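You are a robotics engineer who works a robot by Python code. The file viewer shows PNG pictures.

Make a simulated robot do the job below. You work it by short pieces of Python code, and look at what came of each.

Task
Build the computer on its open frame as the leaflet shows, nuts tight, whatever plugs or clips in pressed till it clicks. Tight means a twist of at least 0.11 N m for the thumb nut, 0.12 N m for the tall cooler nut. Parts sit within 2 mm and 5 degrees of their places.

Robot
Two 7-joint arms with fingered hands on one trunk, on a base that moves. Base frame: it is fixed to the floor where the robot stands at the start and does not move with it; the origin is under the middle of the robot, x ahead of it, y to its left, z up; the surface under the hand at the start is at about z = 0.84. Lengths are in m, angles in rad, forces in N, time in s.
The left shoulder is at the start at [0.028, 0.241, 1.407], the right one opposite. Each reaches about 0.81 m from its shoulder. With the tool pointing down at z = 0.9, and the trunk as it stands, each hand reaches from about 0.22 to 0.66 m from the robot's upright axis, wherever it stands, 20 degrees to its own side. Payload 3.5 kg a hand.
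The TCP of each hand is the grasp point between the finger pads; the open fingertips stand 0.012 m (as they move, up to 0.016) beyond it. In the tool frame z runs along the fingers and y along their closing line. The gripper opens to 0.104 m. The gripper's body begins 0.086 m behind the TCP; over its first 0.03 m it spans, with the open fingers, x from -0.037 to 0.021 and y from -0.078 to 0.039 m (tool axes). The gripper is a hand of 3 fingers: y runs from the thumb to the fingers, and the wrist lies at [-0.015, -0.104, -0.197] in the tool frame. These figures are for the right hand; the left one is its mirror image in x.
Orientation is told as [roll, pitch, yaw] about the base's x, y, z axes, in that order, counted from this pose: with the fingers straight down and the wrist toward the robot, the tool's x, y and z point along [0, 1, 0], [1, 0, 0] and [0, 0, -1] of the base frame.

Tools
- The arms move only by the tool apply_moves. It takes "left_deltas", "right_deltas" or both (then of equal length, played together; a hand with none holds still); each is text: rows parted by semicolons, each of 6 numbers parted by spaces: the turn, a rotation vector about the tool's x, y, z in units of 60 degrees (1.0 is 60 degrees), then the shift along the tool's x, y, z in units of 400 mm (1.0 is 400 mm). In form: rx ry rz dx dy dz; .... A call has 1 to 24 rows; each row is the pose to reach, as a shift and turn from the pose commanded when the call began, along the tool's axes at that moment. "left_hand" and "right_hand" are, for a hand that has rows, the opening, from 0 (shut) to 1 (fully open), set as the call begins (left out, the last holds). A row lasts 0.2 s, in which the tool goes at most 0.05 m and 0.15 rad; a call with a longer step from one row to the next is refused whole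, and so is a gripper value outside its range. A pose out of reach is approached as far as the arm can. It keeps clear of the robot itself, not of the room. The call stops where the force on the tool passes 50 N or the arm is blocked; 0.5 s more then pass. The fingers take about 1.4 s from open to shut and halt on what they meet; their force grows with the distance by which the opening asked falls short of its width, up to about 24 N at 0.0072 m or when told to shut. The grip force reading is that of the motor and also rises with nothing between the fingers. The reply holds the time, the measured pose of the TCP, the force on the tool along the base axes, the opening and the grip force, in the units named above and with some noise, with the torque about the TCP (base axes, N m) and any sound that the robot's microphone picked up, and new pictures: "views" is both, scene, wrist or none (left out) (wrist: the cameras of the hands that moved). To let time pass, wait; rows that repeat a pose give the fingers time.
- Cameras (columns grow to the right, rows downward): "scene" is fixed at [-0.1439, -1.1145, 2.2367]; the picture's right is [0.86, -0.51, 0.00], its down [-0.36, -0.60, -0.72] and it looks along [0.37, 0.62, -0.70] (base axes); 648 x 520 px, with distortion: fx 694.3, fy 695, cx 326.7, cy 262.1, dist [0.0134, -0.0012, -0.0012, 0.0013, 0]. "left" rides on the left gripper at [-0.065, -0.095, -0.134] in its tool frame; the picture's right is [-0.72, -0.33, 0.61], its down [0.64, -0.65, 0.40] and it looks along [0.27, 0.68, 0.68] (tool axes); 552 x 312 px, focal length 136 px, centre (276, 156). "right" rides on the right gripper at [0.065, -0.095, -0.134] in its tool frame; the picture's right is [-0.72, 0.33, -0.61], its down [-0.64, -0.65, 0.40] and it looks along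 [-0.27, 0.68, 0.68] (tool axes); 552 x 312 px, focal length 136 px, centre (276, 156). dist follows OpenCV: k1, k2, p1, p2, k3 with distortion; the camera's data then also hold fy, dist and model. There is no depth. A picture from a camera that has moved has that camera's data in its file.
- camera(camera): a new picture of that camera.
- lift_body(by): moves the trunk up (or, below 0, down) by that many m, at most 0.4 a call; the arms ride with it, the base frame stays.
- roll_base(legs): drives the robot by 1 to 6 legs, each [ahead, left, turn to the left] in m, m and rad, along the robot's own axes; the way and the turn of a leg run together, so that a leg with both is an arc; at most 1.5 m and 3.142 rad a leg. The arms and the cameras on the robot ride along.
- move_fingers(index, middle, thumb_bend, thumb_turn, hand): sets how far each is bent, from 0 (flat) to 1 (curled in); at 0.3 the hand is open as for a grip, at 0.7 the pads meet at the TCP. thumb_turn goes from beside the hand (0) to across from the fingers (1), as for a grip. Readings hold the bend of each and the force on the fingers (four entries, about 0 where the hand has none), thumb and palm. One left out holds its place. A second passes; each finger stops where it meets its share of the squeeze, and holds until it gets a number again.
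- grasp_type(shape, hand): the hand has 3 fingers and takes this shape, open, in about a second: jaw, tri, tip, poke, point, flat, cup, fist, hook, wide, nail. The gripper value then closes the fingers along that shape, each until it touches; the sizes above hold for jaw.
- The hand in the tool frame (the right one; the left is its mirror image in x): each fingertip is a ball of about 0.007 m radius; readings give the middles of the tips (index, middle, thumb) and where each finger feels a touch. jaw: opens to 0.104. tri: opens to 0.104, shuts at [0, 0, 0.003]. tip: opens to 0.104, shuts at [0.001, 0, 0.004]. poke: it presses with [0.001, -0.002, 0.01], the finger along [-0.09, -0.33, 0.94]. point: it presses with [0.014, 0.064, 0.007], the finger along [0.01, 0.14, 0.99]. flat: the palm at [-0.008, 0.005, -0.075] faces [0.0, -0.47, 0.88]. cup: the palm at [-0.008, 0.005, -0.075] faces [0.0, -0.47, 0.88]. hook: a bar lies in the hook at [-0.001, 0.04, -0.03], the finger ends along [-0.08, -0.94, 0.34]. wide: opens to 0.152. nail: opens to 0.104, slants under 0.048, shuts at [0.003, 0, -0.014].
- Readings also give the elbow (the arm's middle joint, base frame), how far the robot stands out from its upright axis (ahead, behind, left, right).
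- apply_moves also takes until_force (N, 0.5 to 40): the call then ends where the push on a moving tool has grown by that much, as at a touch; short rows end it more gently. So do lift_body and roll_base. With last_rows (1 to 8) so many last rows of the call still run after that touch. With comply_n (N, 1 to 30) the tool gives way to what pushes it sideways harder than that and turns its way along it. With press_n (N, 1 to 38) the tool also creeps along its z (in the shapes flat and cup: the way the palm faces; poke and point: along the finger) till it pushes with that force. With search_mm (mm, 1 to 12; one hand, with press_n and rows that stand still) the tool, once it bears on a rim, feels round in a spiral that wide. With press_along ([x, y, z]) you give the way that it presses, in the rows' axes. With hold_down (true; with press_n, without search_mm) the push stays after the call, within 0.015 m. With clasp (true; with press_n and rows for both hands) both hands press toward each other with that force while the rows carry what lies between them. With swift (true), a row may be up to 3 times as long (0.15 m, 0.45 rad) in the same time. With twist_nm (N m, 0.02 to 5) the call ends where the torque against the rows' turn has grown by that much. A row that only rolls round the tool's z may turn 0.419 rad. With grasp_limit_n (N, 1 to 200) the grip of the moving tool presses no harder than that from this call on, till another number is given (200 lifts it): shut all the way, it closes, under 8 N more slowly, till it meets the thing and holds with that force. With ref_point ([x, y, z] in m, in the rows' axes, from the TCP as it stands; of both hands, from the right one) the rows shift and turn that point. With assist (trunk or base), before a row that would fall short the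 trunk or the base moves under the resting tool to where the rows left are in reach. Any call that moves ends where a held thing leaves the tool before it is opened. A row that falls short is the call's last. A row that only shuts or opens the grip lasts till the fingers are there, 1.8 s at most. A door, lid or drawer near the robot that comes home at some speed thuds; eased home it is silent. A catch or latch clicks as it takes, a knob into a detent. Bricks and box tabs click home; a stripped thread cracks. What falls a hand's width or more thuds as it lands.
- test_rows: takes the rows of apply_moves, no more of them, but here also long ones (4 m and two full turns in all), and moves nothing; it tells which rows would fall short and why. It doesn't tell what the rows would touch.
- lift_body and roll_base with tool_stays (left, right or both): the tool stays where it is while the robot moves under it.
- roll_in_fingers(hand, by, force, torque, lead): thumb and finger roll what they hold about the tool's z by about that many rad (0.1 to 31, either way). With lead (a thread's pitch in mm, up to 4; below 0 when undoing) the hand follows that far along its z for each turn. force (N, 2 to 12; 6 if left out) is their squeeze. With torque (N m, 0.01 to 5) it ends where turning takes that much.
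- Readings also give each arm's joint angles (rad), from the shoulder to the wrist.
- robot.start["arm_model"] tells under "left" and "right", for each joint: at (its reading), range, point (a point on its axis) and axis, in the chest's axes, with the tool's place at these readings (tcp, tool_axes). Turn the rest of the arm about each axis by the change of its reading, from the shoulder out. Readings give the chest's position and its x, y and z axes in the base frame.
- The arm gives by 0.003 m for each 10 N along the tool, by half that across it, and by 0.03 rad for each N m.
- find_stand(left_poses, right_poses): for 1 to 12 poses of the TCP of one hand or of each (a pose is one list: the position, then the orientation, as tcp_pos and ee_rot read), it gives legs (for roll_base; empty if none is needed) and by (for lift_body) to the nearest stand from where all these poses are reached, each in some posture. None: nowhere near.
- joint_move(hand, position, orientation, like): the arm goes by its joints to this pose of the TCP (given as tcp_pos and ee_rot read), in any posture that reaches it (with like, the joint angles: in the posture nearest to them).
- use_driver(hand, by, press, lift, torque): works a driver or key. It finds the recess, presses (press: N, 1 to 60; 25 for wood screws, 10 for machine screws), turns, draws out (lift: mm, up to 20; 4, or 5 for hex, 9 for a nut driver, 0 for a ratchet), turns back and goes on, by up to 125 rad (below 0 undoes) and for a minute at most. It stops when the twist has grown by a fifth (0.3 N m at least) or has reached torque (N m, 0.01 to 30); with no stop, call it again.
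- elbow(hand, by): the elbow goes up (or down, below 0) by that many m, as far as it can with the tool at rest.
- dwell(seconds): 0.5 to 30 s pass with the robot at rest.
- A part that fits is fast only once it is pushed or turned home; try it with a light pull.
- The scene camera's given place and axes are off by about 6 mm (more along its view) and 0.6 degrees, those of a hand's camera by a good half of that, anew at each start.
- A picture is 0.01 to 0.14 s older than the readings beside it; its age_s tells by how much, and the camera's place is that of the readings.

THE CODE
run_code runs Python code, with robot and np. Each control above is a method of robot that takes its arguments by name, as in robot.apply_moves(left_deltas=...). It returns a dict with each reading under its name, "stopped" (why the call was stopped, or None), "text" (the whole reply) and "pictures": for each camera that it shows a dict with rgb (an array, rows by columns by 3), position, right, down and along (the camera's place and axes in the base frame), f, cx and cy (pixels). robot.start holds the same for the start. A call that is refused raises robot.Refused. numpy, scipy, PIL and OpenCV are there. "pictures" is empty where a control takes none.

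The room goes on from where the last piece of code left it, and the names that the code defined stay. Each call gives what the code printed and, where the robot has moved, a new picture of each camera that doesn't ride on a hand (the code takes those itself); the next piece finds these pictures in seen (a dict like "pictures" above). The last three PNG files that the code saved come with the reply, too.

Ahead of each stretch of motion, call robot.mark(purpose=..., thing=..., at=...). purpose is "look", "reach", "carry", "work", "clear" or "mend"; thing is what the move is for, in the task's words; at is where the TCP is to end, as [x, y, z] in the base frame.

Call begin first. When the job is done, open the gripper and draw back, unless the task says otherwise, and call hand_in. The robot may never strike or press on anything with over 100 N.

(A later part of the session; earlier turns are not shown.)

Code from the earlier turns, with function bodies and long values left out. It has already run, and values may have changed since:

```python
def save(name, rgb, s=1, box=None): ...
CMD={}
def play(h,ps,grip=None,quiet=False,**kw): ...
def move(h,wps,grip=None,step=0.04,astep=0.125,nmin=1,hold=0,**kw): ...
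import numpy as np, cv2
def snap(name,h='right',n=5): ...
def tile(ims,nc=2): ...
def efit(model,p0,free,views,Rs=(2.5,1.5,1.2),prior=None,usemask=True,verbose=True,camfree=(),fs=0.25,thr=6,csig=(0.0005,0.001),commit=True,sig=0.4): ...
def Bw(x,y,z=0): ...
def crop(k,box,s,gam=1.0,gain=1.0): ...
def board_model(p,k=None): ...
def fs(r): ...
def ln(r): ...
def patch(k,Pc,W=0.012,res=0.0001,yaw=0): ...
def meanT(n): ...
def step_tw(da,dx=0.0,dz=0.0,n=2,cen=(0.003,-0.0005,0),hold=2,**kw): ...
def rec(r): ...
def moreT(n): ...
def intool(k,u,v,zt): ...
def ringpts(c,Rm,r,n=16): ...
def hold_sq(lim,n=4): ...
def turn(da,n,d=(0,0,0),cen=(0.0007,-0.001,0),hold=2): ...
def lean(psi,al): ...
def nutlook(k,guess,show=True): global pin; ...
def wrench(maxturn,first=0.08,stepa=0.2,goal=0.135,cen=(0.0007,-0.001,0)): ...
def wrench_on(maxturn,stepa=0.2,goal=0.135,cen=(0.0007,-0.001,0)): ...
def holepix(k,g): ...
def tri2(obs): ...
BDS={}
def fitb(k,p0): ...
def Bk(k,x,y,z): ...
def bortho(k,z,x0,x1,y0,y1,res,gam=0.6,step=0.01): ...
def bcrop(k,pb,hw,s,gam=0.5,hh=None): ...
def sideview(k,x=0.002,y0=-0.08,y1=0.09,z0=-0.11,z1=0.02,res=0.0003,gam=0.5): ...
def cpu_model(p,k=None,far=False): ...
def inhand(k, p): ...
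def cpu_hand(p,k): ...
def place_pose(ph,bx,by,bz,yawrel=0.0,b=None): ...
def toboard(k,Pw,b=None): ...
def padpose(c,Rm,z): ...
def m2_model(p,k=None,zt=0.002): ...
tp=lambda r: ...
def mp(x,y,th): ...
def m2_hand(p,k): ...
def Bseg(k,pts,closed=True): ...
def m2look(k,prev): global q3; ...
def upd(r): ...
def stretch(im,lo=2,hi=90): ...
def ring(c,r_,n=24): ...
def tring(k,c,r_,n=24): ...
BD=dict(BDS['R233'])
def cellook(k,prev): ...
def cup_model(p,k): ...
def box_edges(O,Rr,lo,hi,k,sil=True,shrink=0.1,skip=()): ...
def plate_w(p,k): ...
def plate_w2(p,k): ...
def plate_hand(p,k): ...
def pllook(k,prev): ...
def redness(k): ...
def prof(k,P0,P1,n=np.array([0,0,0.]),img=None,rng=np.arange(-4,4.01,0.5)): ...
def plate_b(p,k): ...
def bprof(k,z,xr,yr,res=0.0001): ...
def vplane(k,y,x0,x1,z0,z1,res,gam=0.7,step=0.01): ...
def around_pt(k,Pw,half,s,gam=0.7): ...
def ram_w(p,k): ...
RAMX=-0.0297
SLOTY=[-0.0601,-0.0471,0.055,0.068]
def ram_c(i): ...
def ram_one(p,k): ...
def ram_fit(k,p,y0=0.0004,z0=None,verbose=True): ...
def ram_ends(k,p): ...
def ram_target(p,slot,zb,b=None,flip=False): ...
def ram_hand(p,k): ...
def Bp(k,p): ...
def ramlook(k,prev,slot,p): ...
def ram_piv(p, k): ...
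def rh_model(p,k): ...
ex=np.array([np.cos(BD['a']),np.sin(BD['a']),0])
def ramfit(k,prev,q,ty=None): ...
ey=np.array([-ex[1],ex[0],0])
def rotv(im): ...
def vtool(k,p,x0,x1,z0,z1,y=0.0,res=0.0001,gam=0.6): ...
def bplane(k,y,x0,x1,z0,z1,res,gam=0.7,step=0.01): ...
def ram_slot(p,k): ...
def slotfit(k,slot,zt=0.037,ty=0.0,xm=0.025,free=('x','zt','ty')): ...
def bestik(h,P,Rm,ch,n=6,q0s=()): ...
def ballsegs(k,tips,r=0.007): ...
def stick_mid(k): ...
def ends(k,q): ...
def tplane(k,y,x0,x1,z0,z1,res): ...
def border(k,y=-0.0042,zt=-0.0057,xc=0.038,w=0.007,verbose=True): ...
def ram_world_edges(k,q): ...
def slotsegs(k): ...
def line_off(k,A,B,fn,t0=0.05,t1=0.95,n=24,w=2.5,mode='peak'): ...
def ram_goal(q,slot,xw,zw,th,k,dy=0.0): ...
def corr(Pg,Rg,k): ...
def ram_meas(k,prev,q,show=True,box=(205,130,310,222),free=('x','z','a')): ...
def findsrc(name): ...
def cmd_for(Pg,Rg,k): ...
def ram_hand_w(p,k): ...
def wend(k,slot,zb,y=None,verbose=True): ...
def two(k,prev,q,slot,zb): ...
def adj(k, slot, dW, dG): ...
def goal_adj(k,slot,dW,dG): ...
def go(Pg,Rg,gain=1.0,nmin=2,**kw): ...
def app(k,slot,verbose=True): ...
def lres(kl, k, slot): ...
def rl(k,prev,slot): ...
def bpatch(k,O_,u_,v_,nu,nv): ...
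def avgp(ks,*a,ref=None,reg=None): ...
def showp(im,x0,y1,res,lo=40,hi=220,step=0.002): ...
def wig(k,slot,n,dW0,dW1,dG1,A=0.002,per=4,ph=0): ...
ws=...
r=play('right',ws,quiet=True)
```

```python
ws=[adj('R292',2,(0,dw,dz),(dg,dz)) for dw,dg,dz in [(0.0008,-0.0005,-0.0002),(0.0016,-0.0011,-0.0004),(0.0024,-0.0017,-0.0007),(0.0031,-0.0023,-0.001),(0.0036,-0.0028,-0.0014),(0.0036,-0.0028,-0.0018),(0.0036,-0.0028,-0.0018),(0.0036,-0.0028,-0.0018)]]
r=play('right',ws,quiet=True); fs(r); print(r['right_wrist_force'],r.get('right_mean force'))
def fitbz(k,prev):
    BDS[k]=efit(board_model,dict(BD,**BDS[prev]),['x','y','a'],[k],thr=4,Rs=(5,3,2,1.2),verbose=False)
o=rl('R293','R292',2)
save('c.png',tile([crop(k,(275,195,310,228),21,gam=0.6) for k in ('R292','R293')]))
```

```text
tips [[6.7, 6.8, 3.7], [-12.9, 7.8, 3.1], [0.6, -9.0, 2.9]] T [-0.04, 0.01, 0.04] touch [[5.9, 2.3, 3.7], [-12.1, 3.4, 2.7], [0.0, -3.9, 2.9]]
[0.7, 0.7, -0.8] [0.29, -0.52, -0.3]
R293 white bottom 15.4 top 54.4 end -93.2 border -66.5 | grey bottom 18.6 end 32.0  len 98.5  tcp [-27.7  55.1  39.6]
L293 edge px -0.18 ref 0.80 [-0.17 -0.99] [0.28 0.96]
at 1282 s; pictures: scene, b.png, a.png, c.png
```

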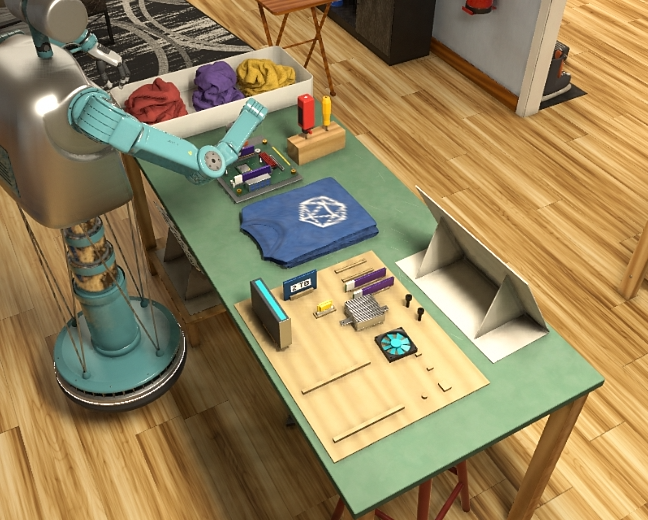

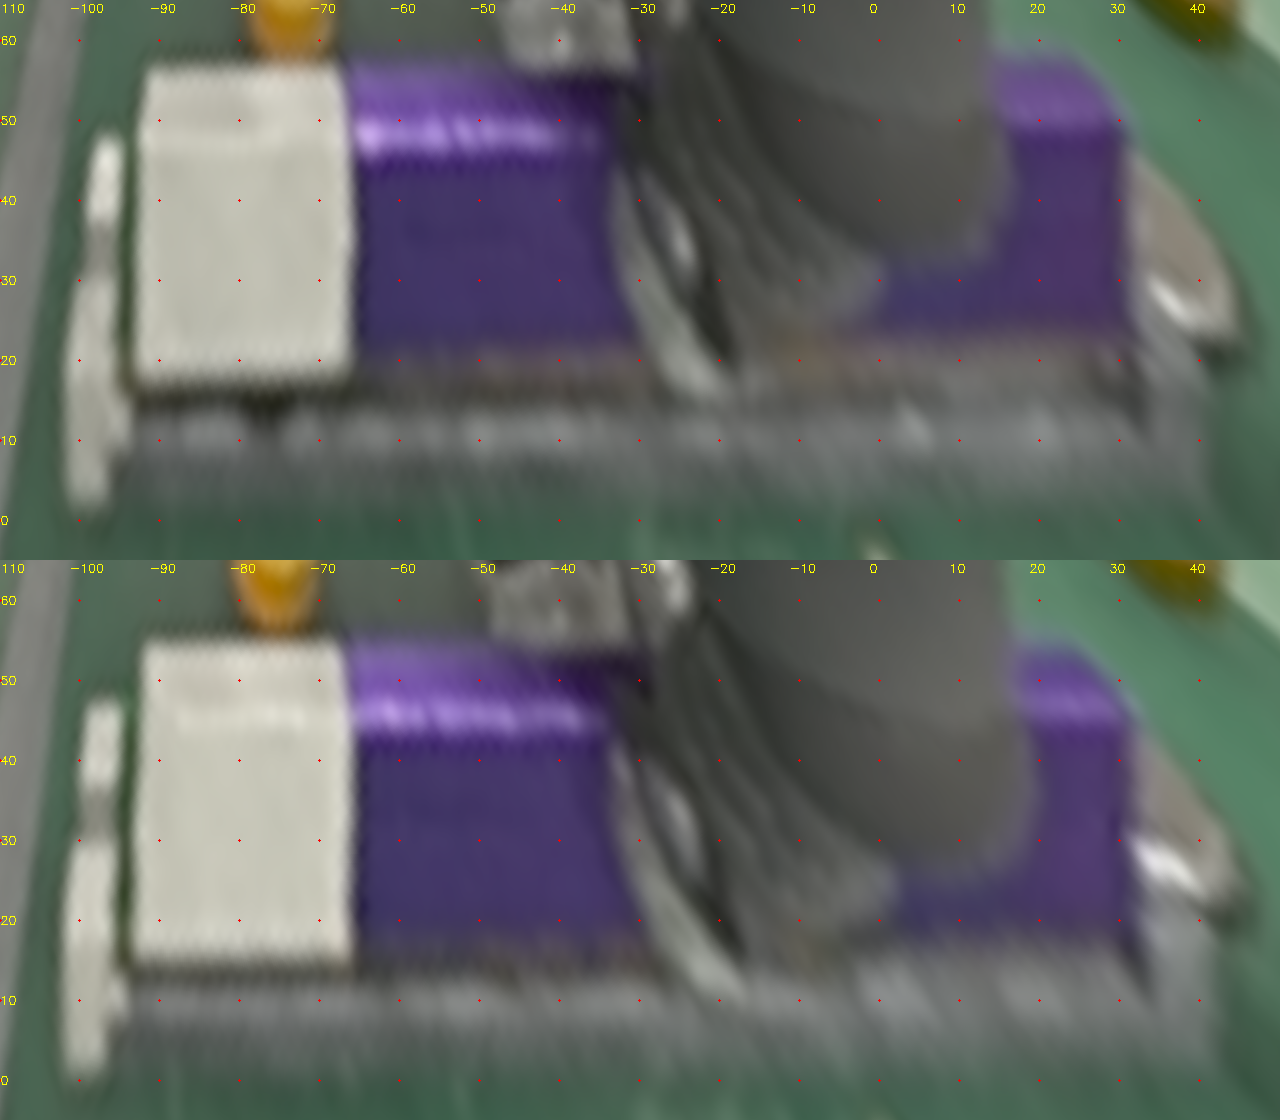

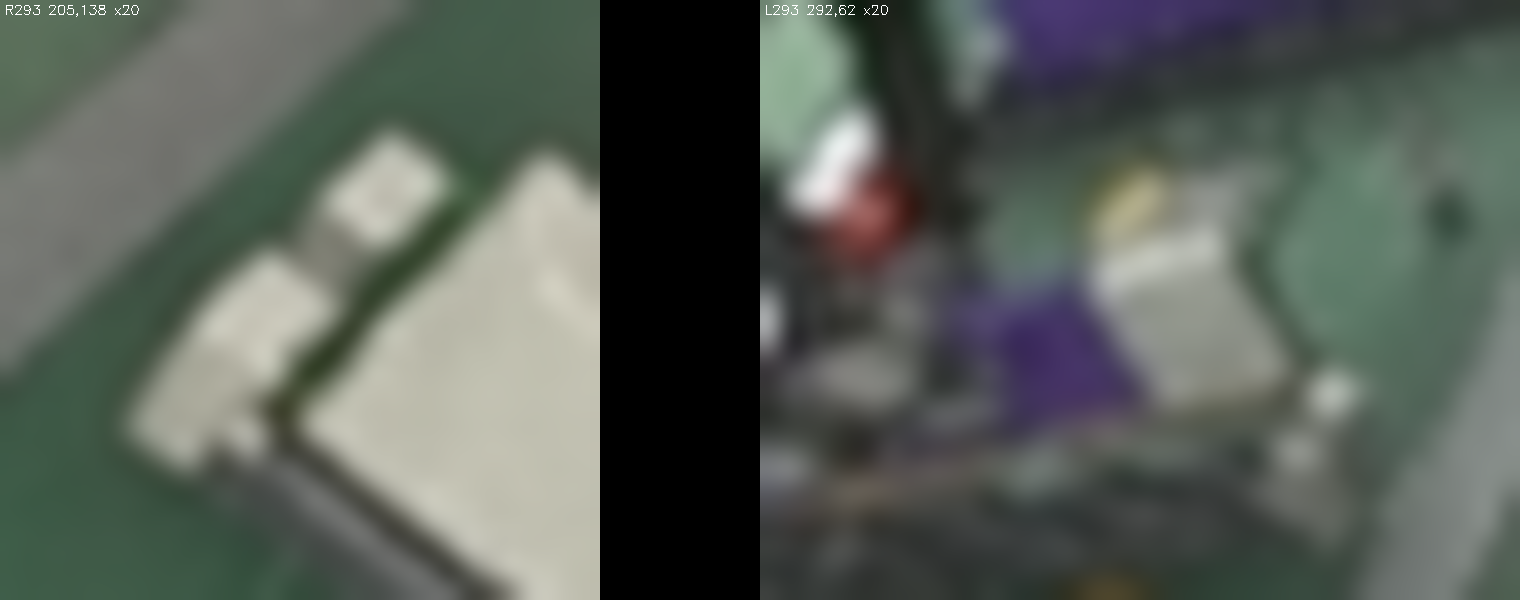

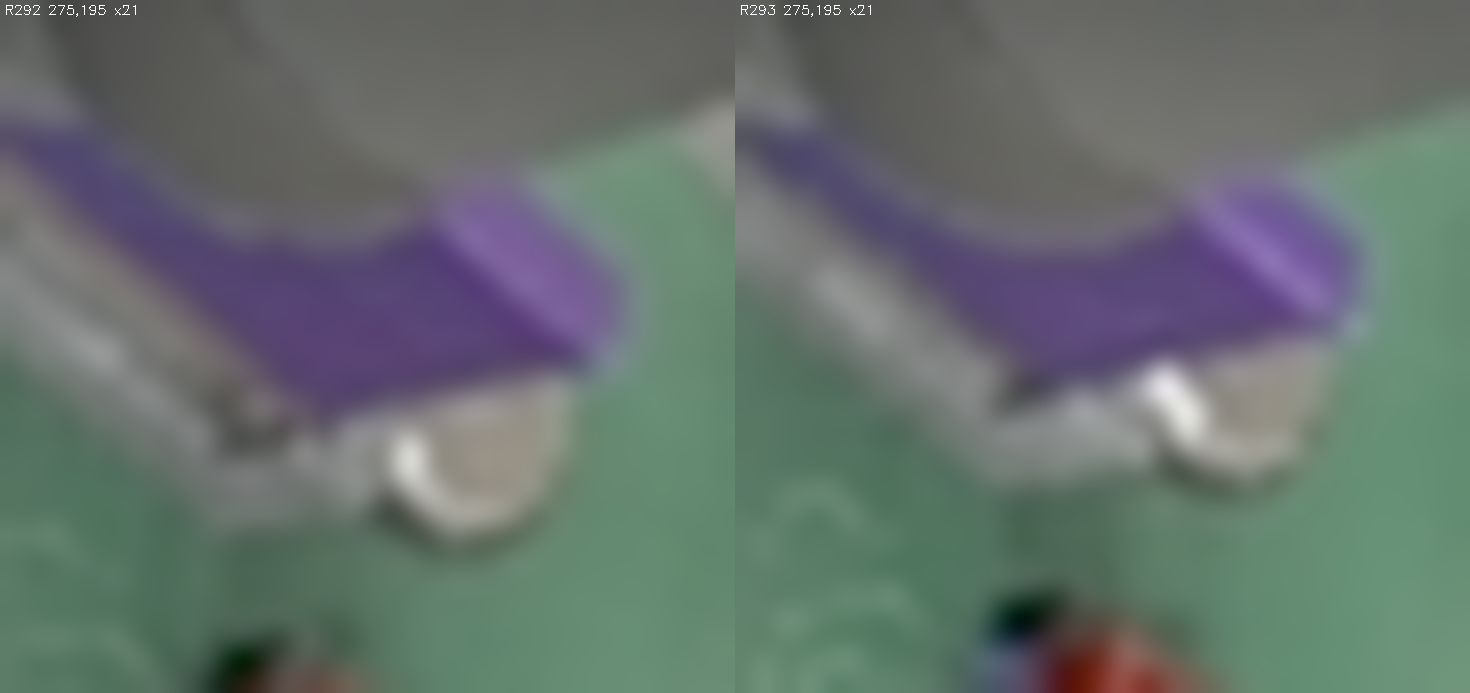

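```python
def west(o,L,tilt=None):
    # white corner offsets (mm) from the notch mouth, grey end likewise
    dg0=(99.8-(o[5]-o[3]))/1.35
    tilt=(o[4]-1.5*dg0-o[0])/106 if tilt is None else tilt
    for it in range(3):
        a=o[0]-9*tilt-23.9; b=1.2+3.3*(L-1.38)-0.79*13*tilt*0
        dy=(0.79*a-b)/1.795; dz=a-1.5*dy
        dg=dg0+0.215*dy; zg=o[4]-23.9-1.5*dg
        tilt=(zg-dz)/116
    dx=o[2]+(13+min(dz,0))*tilt+93.3
    print('white dx(wall) %.1f dy %.1f dz %.1f | grey dy %.1f dz %.1f | tilt %.3f'%(dx,dy,dz,dg,zg+17*tilt,tilt))
def rl(k,prev,slot):
    snap(k); fitb(k,BDS[prev]); kl='L'+k[1:]; snap(kl,h='left'); o=app(k,slot); L=sum(lres(kl,k,slot)); west(o,L)
    save('b.png',tile([bplane(kk,SLOTY[slot]-0.0034,-0.11,0.05,-0.005,0.065,0.000125) for kk in (prev,k)],1))
    save('a.png',tile([crop(k,(205,138,235,168),20,gam=0.8),crop(k,(275,195,310,225),20,gam=0.6)])); return o
west(o,0.62)
ws=[adj('R293',2,(dx,0,dw),(0,dg)) for dx,dw,dg in [(0.0001,0.0015,0.0003),(0.0002,0.003,0.0007),(0.0003,0.0045,0.0011),(0.0004,0.0056,0.0014),(0.0004,0.0056,0.0014),(0.0004,0.0056,0.0014)]]
r=play('right',ws,quiet=True); fs(r); print(r['right_wrist_force'],r.get('right_mean force'))
o=rl('R294','R293',2)
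```

```text
white dx(wall) -0.1 dy -2.9 dz -3.9 | grey dy 0.3 dz -6.1 | tilt -0.016
   tips [[6.7, 6.8, 3.7], [-12.9, 7.8, 3.1], [0.6, -9.0, 2.9]] T [0.03, 0.05, 0.02] touch [[6.6, 2.6, 4.0], [-12.3, 3.2, 2.8], [0.2, -4.1, 3.1]]
[-1.1, 0.8, -0.9] [-1.17, 0.25, -0.6]
R294 white bottom 22.9 top 60.6 end -92.4 border -65.8 | grey bottom 18.7 end 33.5  len 99.3  tcp [-26.3  54.8  42.9]
L294 edge px 1.55 ref 0.51 [-0.17 -0.99] [0.28 0.96]
white dx(wall) -0.0 dy -2.1 dz 2.7 | grey dy -0.1 dz -6.3 | tilt -0.068
at 1284 s; pictures: scene, b.png, a.png
```

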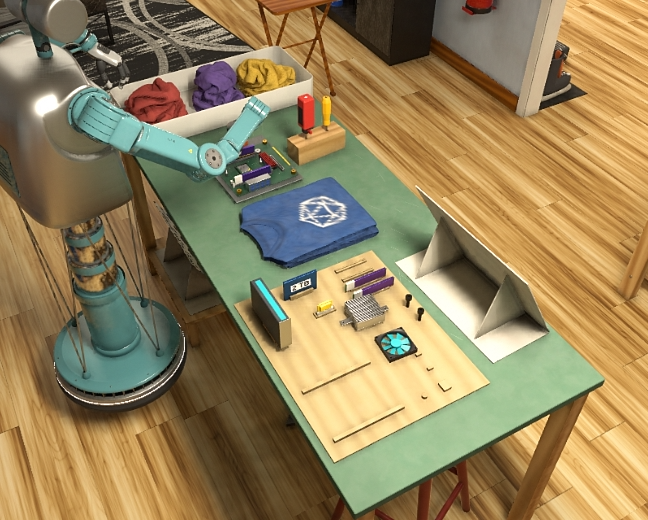

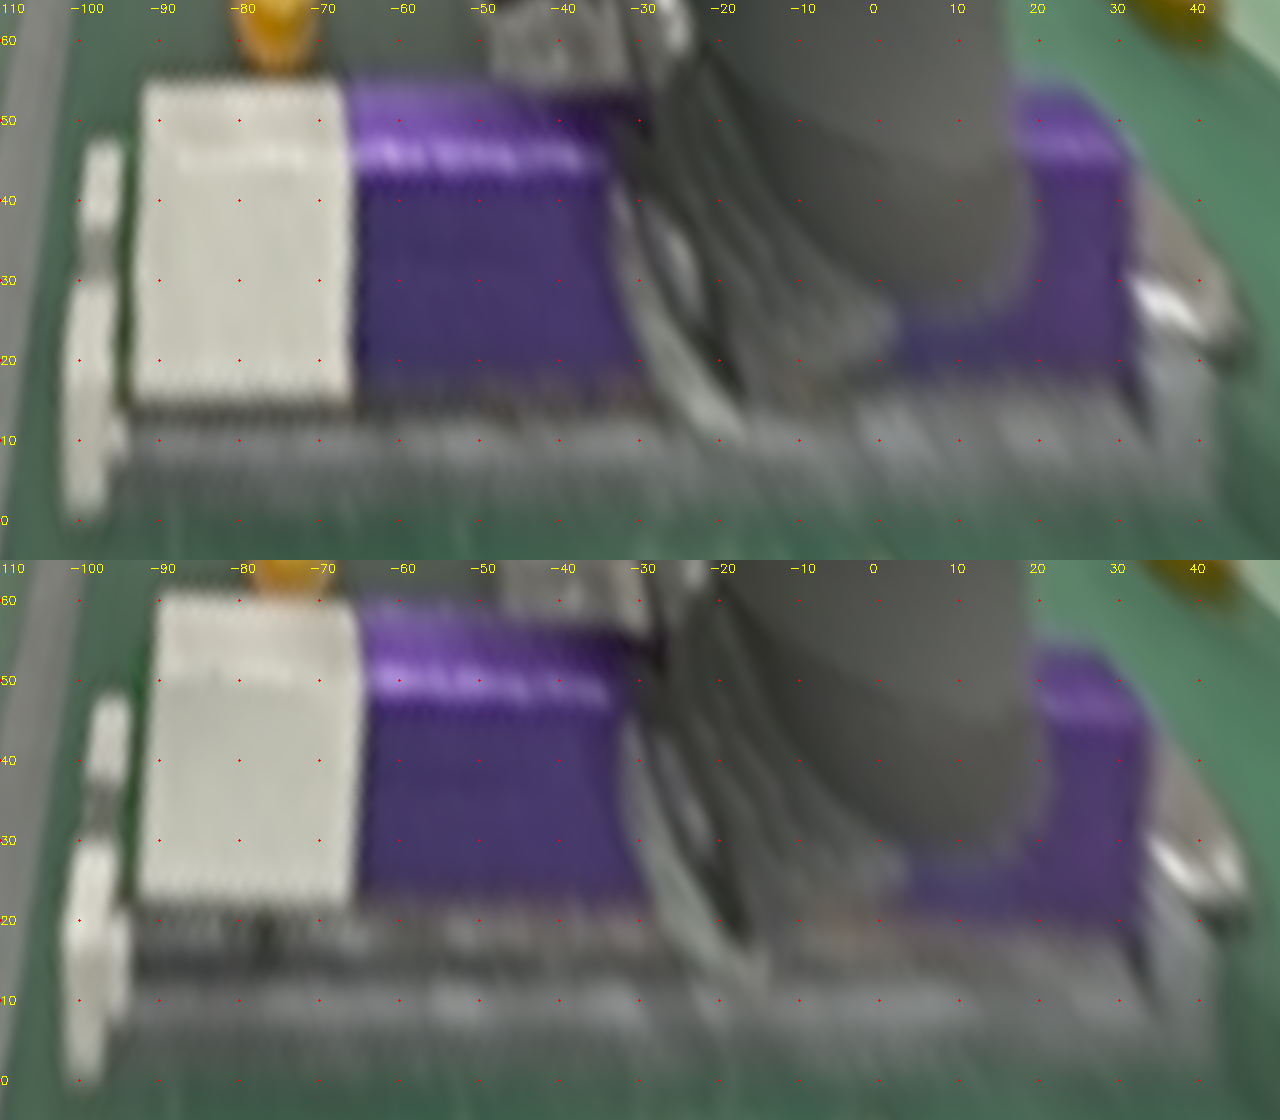

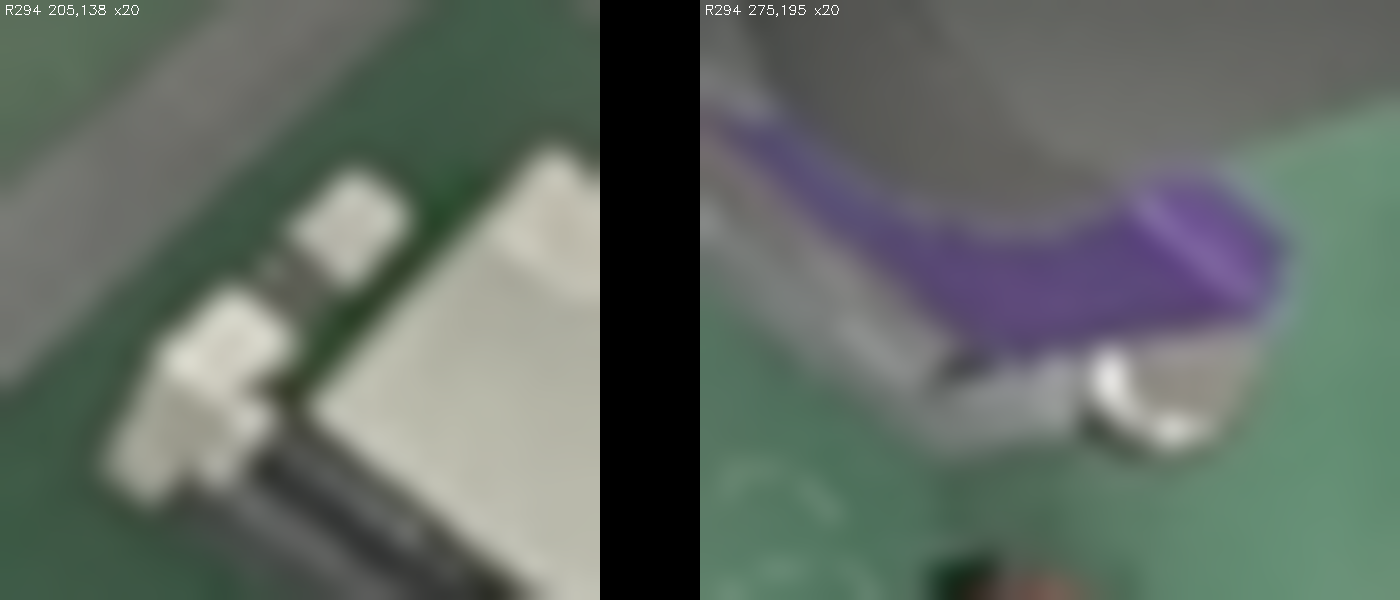

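```python
ws=[adj('R294',2,(dx,dy,dw),(0,dg)) for dx,dy,dw,dg in [(0.0001,0.0005,-0.0005,0.0002),(0.0002,0.001,-0.0012,0.0004),(0.0002,0.0014,-0.002,0.0006),(0.0002,0.0017,-0.003,0.0008),(0.0002,0.002,-0.004,0.001),(0.0002,0.002,-0.004,0.001),(0.0002,0.002,-0.004,0.001)]]
r=play('right',ws,quiet=True); fs(r); print(r['right_wrist_force'],r.get('right_mean force'))
o=rl('R295','R294',2)
```

```text
tips [[6.7, 6.8, 3.7], [-12.9, 7.8, 3.1], [0.6, -9.0, 2.9]] T [-0.03, 0.0, 0.04] touch [[7.3, 2.2, 4.0], [-11.0, 2.7, 3.6], [-0.2, -3.7, 2.6]]
[-1.6, 0.2, 0.8] [-1.23, 0.71, 0.36]
R295 white bottom 22.8 top 59.6 end -92.8 border -66.5 | grey bottom 19.6 end 34.7  len 101.2  tcp [-27.2  54.9  42.7]
L295 edge px 0.26 ref 0.31 [-0.17 -0.99] [0.28 0.96]
white dx(wall) 0.4 dy 0.4 dz -1.6 | grey dy -1.0 dz -3.0 | tilt -0.011
at 1285 s; pictures: scene, b.png, a.png
```

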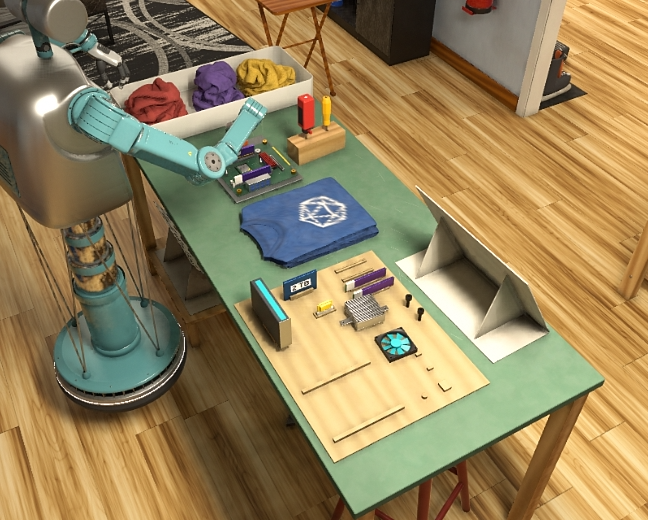

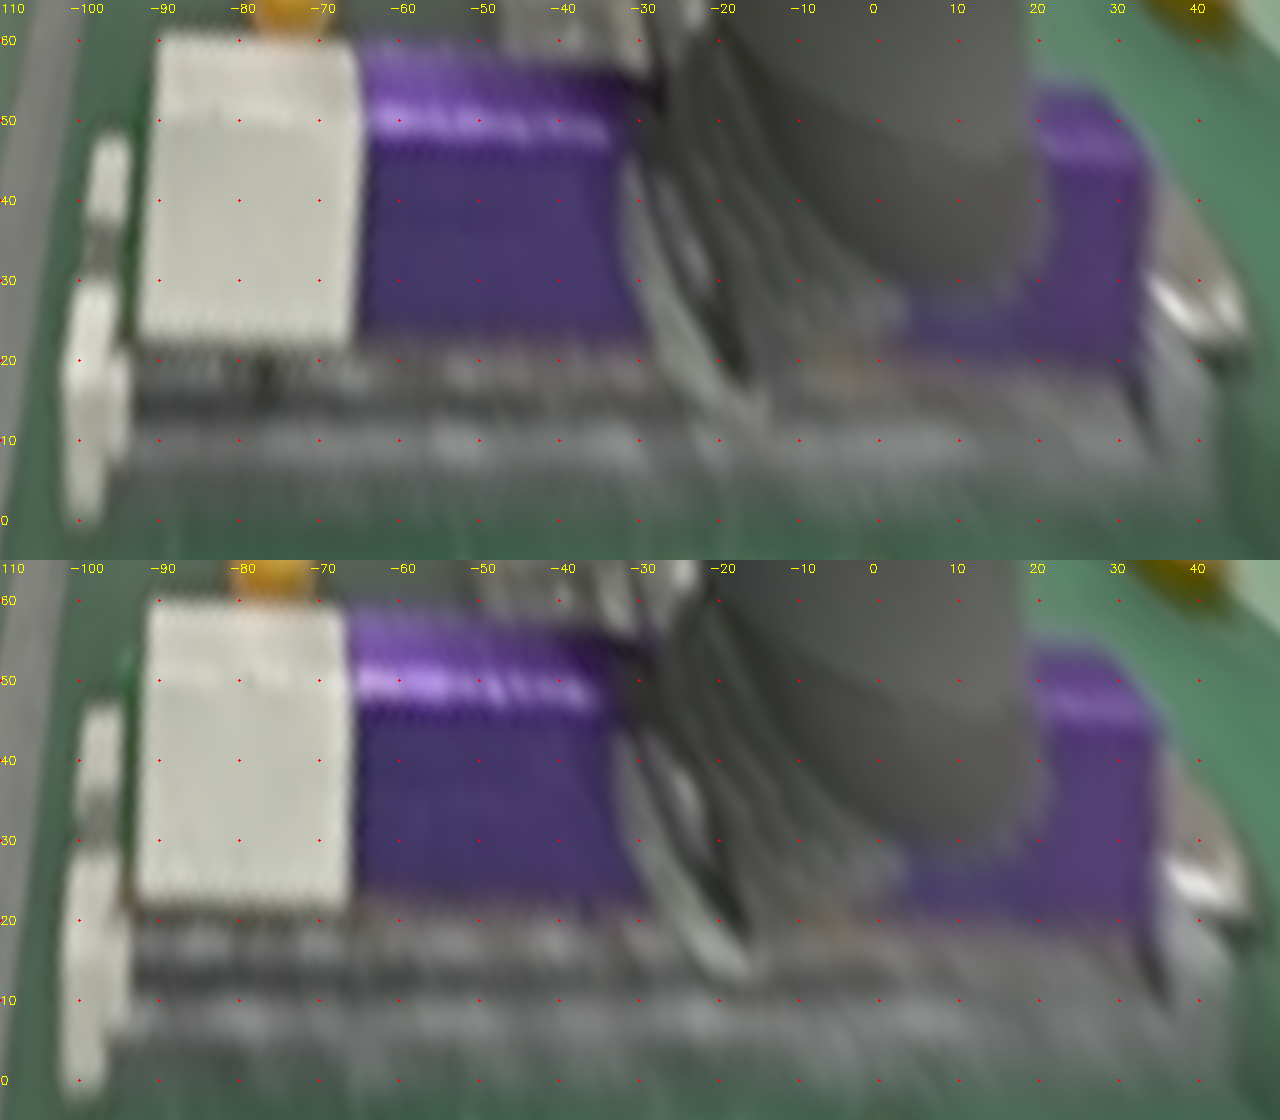

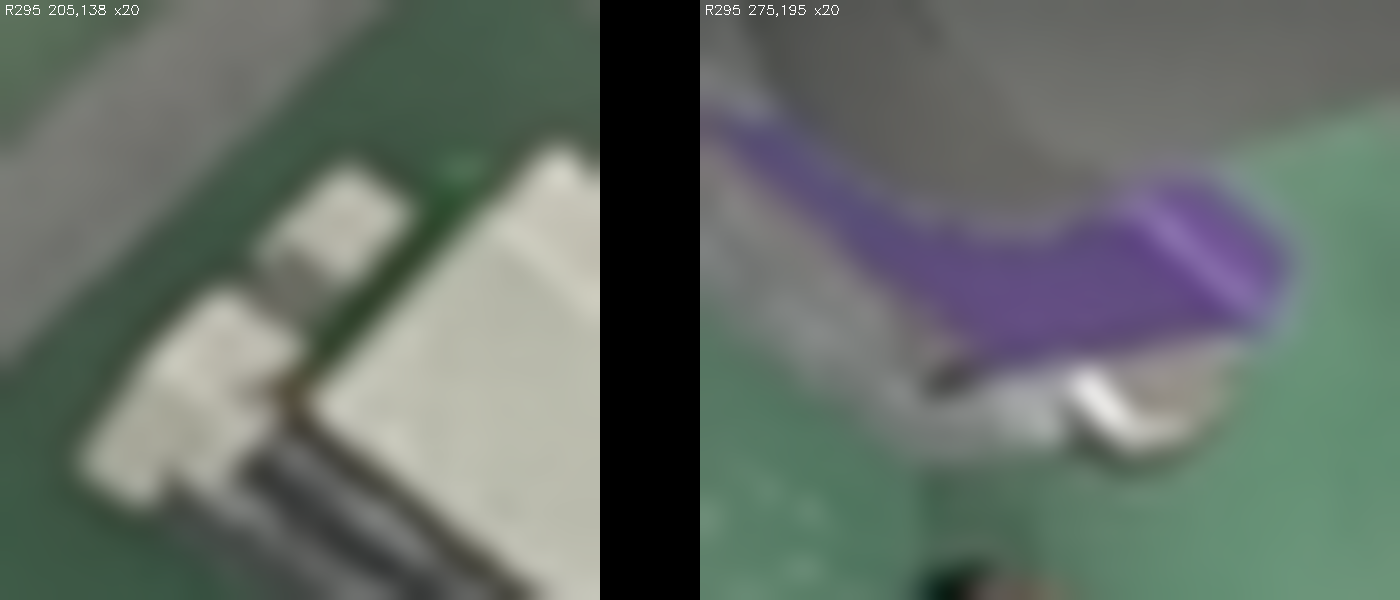

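```python
def fitb6(k,p0):
    p=dict(BD,**p0); p.update(z=BD['z'],rx=BD['rx'],ry=BD['ry'])
    BDS[k]=efit(board_model,p,['x','y','z','a','rx','ry'],[k],thr=4,Rs=(4,2.5,1.5,1.2),verbose=False,prior={'z':(BD['z'],0.0007),'rx':(BD['rx'],0.003),'ry':(BD['ry'],0.003)}); return BDS[k]
def towref(k,slot):
    y=SLOTY[slot]-0.0034
    im=bpatch(k,(-0.1005,y,-0.006),(0.0005,0,0),(0,0,0.0001),5,130)[...,1].mean(1); zs=-0.006+np.arange(130)*0.0001
    d=np.clip(np.gradient(im),0,None); d=np.clip(d-0.5*d.max(),0,None); zb=(d*zs).sum()/d.sum()
    im=bpatch(k,(-0.106,y,0.005),(0.0001,0,0),(0,0,0.0005),70,20)[...,1].mean(0); xs=-0.106+np.arange(70)*0.0001
    d=np.clip(np.gradient(im),0,None); d=np.clip(d-0.5*d.max(),0,None); xb=(d*xs).sum()/d.sum()
    im=bpatch(k,(-0.085,y,0.002),(0.0005,0,0),(0,0,0.0001),70,75)[...,0].mean(1); zs=0.002+np.arange(75)*0.0001
    d=np.clip(np.gradient(im),0,None); d=np.clip(d-0.5*d.max(),0,None); zr=(d*zs).sum()/d.sum()
    return np.round([zb*1e3,xb*1e3,zr*1e3],1)
for k,s_ in [('R254',0),('R259',0),('R265',0),('R268',0),('R276',2),('R282',2),('R286',2),('R290',2),('R291',2),('R292',2),('R293',2),('R294',2),('R295',2)]:
    a=towref(k,s_); fitb6(k,BDS[k]); print(k,a,towref(k,s_),np.round(1e3*np.array([BDS[k][n] for n in ('x','y','z','a','rx','ry')]),1)); app(k,s_)
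```

```text
R254 [   0.6 -102.     6.6] [   0.2 -102.1    6.2] [599.5 599.9 864.1  20.7   0.8   1.5]
R254 white bottom 20.5 top 57.7 end -95.6 border -69.1 | grey bottom 11.8 end 29.6  len 98.7  tcp [-29.7 -61.1  38.1]
R259 [   0.2 -102.2    6.3] [  -0.2 -102.2    5.9] [599.5 599.6 864.2  20.8   1.    1.5]
R259 white bottom 18.5 top 55.1 end -93.8 border -68.2 | grey bottom 22.4 end 32.1  len 100.3  tcp [-29.6 -60.4  41.7]
R265 [  -0.  -102.1    9.1] [  -0.3 -102.1    9.1] [598.8 599.7 863.8  19.8  -0.    1.1]
R265 white bottom 10.1 top 47.2 end -93.3 border -68.6 | grey bottom 18.1 end 30.9  len 99.5  tcp [-30.8 -60.4  33.1]
R268 [   0.2 -102.1    8.3] [  -0.2 -102.2    8.1] [599.4 599.3 863.9  21.3   1.4   0.6]
R268 white bottom 9.1 top 47.7 end -92.8 border -67.6 | grey bottom 9.3 end 32.1  len 99.7  tcp [ 14.1 -59.7  43.6]
R276 [   2.5 -101.9    8.2] [   2.4 -102.     8.2] [599.6 598.5 863.1  19.5   4.    5.6]
R276 white bottom 20.9 top 58.9 end -94.6 border -68.3 | grey bottom 29.5 end 28.0  len 96.3  tcp [-30.3  56.9  44.7]
R282 [   2.3 -101.9    8.1] [   2.3 -102.     8.2] [599.4 598.2 863.   18.7   2.5   4. ]
R282 white bottom 24.7 top 60.4 end -93.0 border -67.4 | grey bottom 31.0 end 28.6  len 95.9  tcp [-28.5  57.5  44.5]
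R286 [   1.2 -102.     7.1] [   1.3 -102.     7.2] [600.1 598.7 862.9  19.6   2.    3.8]
R286 white bottom 20.6 top 56.9 end -92.2 border -66.1 | grey bottom 29.5 end 33.5  len 99.7  tcp [-29.1  55.2  45.6]
R290 [   1.1 -101.9    7.1] [   1.3 -102.     7.3] [599.6 599.3 862.9  19.1   2.6   3.8]
R290 white bottom 23.3 top 59.7 end -93.1 border -66.8 | grey bottom 28.1 end 31.8  len 98.6  tcp [-28.5  55.4  46.1]
R291 [   1.3 -102.1    7.4] [   1.5 -102.     7.5] [600.3 599.3 863.7  20.2   2.1   1.5]
R291 white bottom 18.5 top 56.3 end -95.2 border -68.6 | grey bottom 22.6 end 30.5  len 99.1  tcp [-30.   54.3  43.3]
R292 [   2.6 -101.7    8.3] [   2.3 -101.9    8.1] [599.5 598.7 863.4  19.6   3.3   4.2]
R292 white bottom 17.7 top 56.2 end -93.1 border -66.6 | grey bottom 23.9 end 30.8  len 97.4  tcp [-27.7  55.7  41.7]
R293 [   1.5 -102.     7.4] [   0.  -102.1    6. ] [599.7 598.7 863.2  19.4   0.8  -1.4]
R293 white bottom 14.1 top 53.4 end -93.2 border -66.3 | grey bottom 17.3 end 33.2  len 99.5  tcp [-27.7  54.3  39.6]
R294 [   0.8 -101.9    7.1] [   1.3 -101.9    7.6] [600.2 599.1 863.2  19.2   1.7   3.7]
R294 white bottom 23.5 top 61.0 end -92.5 border -65.9 | grey bottom 20.2 end 32.7  len 98.6  tcp [-26.4  55.1  43. ]
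R295 [  -1.  -102.2    5.2] [  -3.6 -102.3    2.9] [599.6 602.  863.2  19.1  -2.3  -4.8]
R295 white bottom 20.5 top 57.9 end -92.7 border -66.1 | grey bottom 16.7 end 36.5  len 102.6  tcp [-27.   53.5  42.7]
at 1285 s; pictures: none, as the robot has not moved
```

```python
for k in ['R254','R259','R265','R268','R276','R282','R286','R290','R291','R292','R293','R294','R295']:
    fitb(k,dict(BDS['R289'] if int(k[1:])>270 else BDS['R267']))
def west(o,L,tr):
    o=np.array(o); o[[0,1,4]]-=tr[0]; o[2]-=tr[1]+102.0
    dg0=(99.8-(o[5]-o[3]))/1.35+tr[0]/1.5*(-1); tilt=(o[4]-1.5*dg0-o[0])/106
    for it in range(3):
        a=o[0]-9*tilt-23.5; b=2.0+2.8*(L-1.38) if L is not None else None
        dy=(0.79*a-b)/1.795 if L is not None else 0; dz=a-1.5*dy
        dg=dg0+0.215*dy; zg=o[4]-23.5-1.5*dg; tilt=(zg-dz)/116
    dx=o[2]+(13+min(dz,0))*tilt+93.3
    print('white dx(wall) %.1f dy %.1f dz %.1f | grey dy %.1f dz %.1f | tilt %.3f | sight %.1f'%(dx,dy,dz,dg,zg+17*tilt,tilt,a),tr)
def rl(k,prev,slot):
    snap(k); fitb(k,BDS[prev]); kl='L'+k[1:]; snap(kl,h='left'); o=app(k,slot); L=sum(lres(kl,k,slot)); west(o,L,towref(k,slot))
    save('b.png',tile([bplane(kk,SLOTY[slot]-0.0034,-0.11,0.05,-0.005,0.065,0.000125) for kk in (prev,k)],1))
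    save('a.png',tile([crop(k,(205,138,235,168),20,gam=0.8),crop(k,(275,195,310,225),20,gam=0.6)])); return o
for n in ('292','293','294','295'): west(app('R'+n,2,False),sum(lres('L'+n,'R'+n,2)),towref('R'+n,2))
ws=[adj('R295',2,(dx,dy,dw),(0,dg)) for dx,dy,dw,dg in [(0.0,-0.0004,-0.0007,0),(0.0,-0.001,-0.0014,0),(0.0,-0.0012,-0.0021,0),(0.0,-0.0006,-0.0028,0),(0.0,0.0,-0.0035,0),(0.0,0.0,-0.004,0),(0.0,0.0,-0.004,0),(0.0,0.0,-0.004,0)]]
r=play('right',ws,quiet=True); fs(r); print(r['right_wrist_force'],r.get('right_mean force'))
o=rl('R296','R295',2)
```

```text
L292 edge px 0.54 ref 0.58 [-0.17 -0.99] [0.28 0.96]
white dx(wall) 0.1 dy -4.4 dz -1.8 | grey dy -1.0 dz -0.8 | tilt 0.007 | sight -8.3 [   2.6 -101.7    8.3]
L293 edge px -0.18 ref 0.80 [-0.17 -0.99] [0.28 0.96]
white dx(wall) -0.1 dy -4.1 dz -3.3 | grey dy -0.8 dz -5.4 | tilt -0.016 | sight -9.4 [   1.5 -102.     7.4]
L294 edge px 1.55 ref 0.51 [-0.17 -0.99] [0.28 0.96]
white dx(wall) -0.1 dy -2.5 dz 3.0 | grey dy -0.7 dz -5.7 | tilt -0.065 | sight -0.8 [   0.8 -101.9    7.1]
L295 edge px 0.27 ref 0.27 [-0.17 -0.99] [0.28 0.96]
white dx(wall) 0.4 dy 0.5 dz -0.1 | grey dy -0.0 dz -3.7 | tilt -0.027 | sight 0.6 [  -1.1 -102.2    5.1]
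   tips [[6.7, 6.8, 3.7], [-12.9, 7.8, 3.1], [0.6, -9.0, 2.9]] T [-0.02, 0.03, 0.01] touch [[6.7, 2.9, 3.4], [-10.5, 3.2, 2.5], [-0.1, -4.0, 3.3]]
[-1.2, 1.0, 1.5] [-1.28, 0.29, 1.56]
R296 white bottom 21.3 top 57.7 end -93.4 border -67.8 | grey bottom 21.0 end 30.7  len 98.6  tcp [-28.3  56.9  39.6]
L296 edge px -0.78 ref 0.58 [-0.17 -0.99] [0.28 0.96]
white dx(wall) -0.1 dy -0.5 dz -3.4 | grey dy -0.5 dz -3.7 | tilt -0.002 | sight -4.1 [   2.  -102.     7.3]
at 1287 s; pictures: scene, b.png, a.png
```

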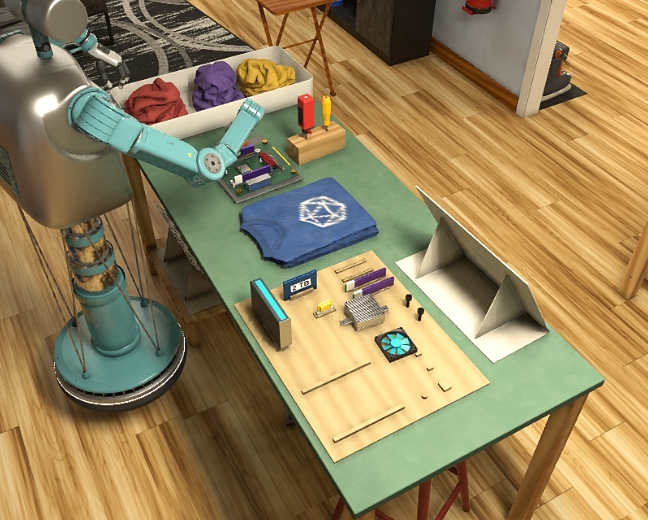

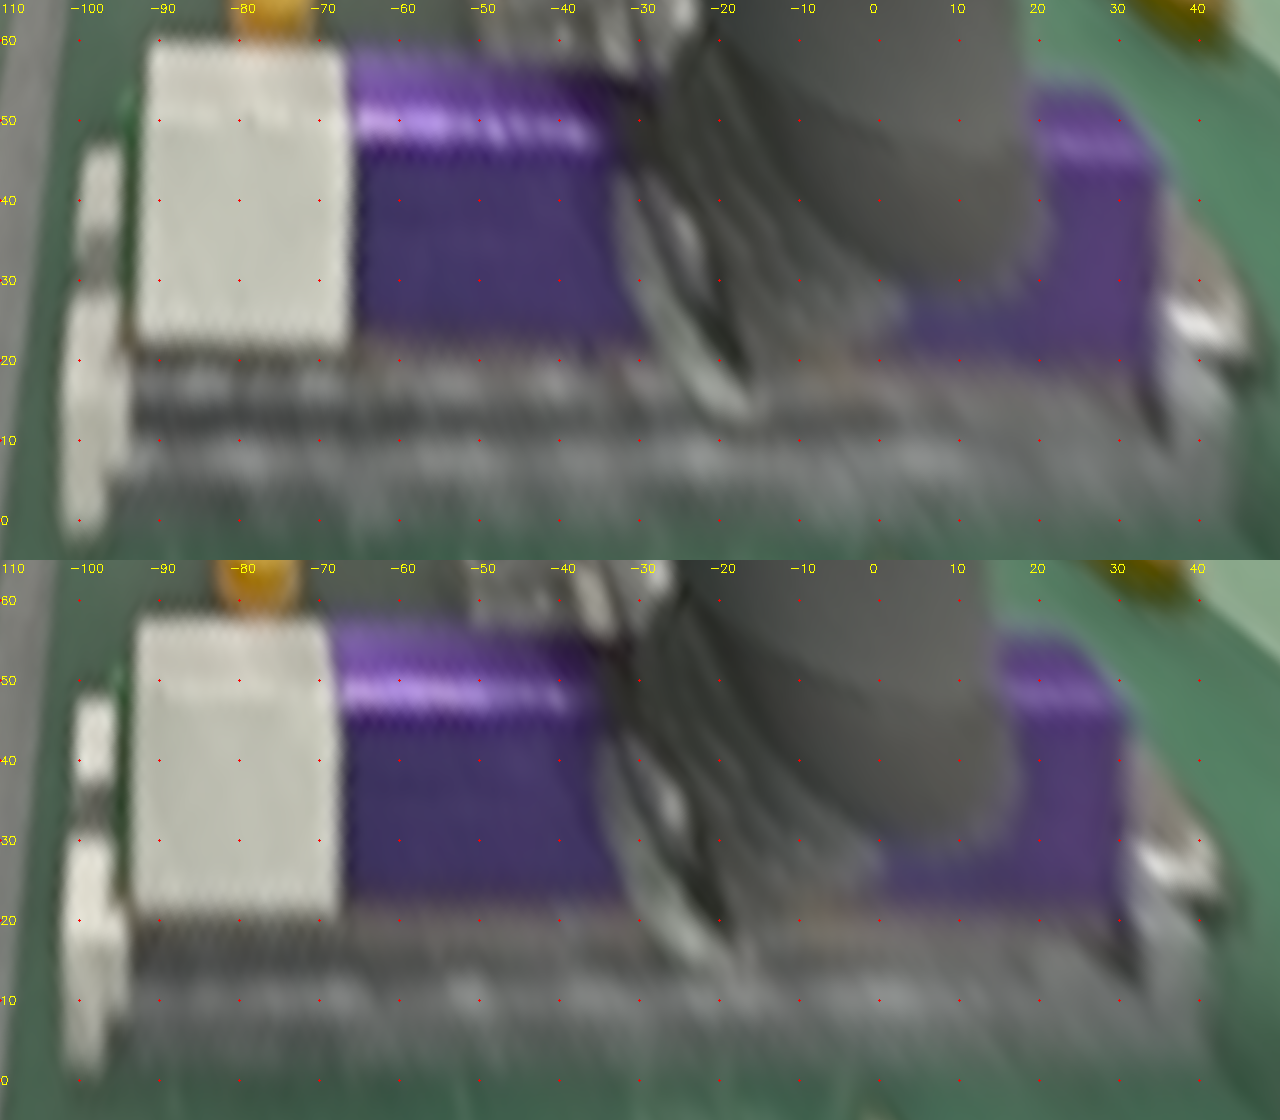

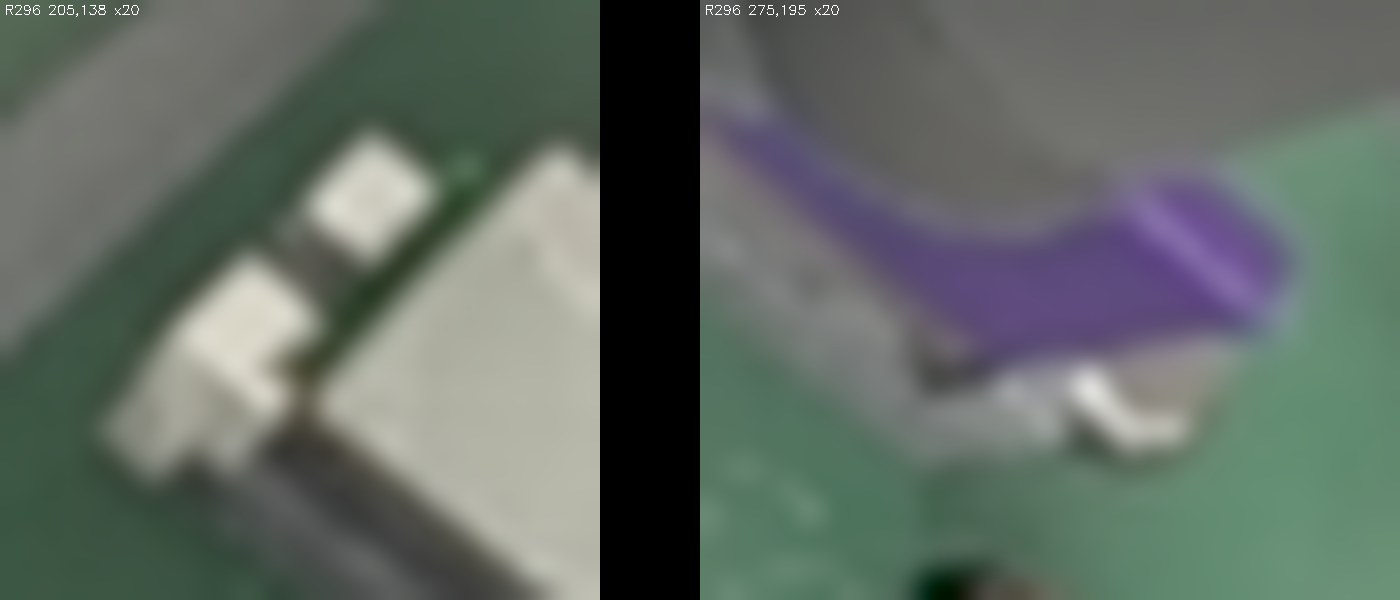

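```python
robot.mark(purpose="work",thing="memory stick",at=list(Bw(RAMX,SLOTY[2],0.029)))
P,Rm=CMD['right']
r=move('right',[(P-ex*0.0007-ey*0.0003+np.array([0,0,-0.003]),Rm),(P-ex*0.0007-ey*0.0003+np.array([0,0,-0.027]),Rm)],step=0.003,until_force=20,grasp_limit_n=200,quiet=True); fs(r); print(r['right_wrist_force'],r['stopped'])
o=rl('R297','R296',2)
```

```text
*** heard: snap
   tips [[10.5, 6.0, 4.1], [-12.5, 6.9, 3.4], [3.0, -10.0, 2.9]] T [-0.04, -0.03, -0.06] touch [[9.9, 2.5, 4.5], [-12.2, 2.2, 2.9], [2.7, -4.9, 2.4]]
[1.8, 0.2, 3.2] stopped in row 10 (right hand): the force on the tool changed by as much as was asked; the commanded pose now lies on the row's line, as far along as the tool got
R297 white bottom 10.9 top 46.3 end -93.0 border -68.1 | grey bottom 35.3 end 25.9  len 94.0  tcp [-26.   57.6  28.5]
L297 edge px -0.52 ref 0.66 [-0.17 -0.99] [0.28 0.96]
white dx(wall) 1.0 dy -6.1 dz -6.6 | grey dy 1.6 dz 9.4 | tilt 0.120 | sight -15.7 [   2.  -101.9    5.1]
at 1289 s; pictures: scene, b.png, a.png
```

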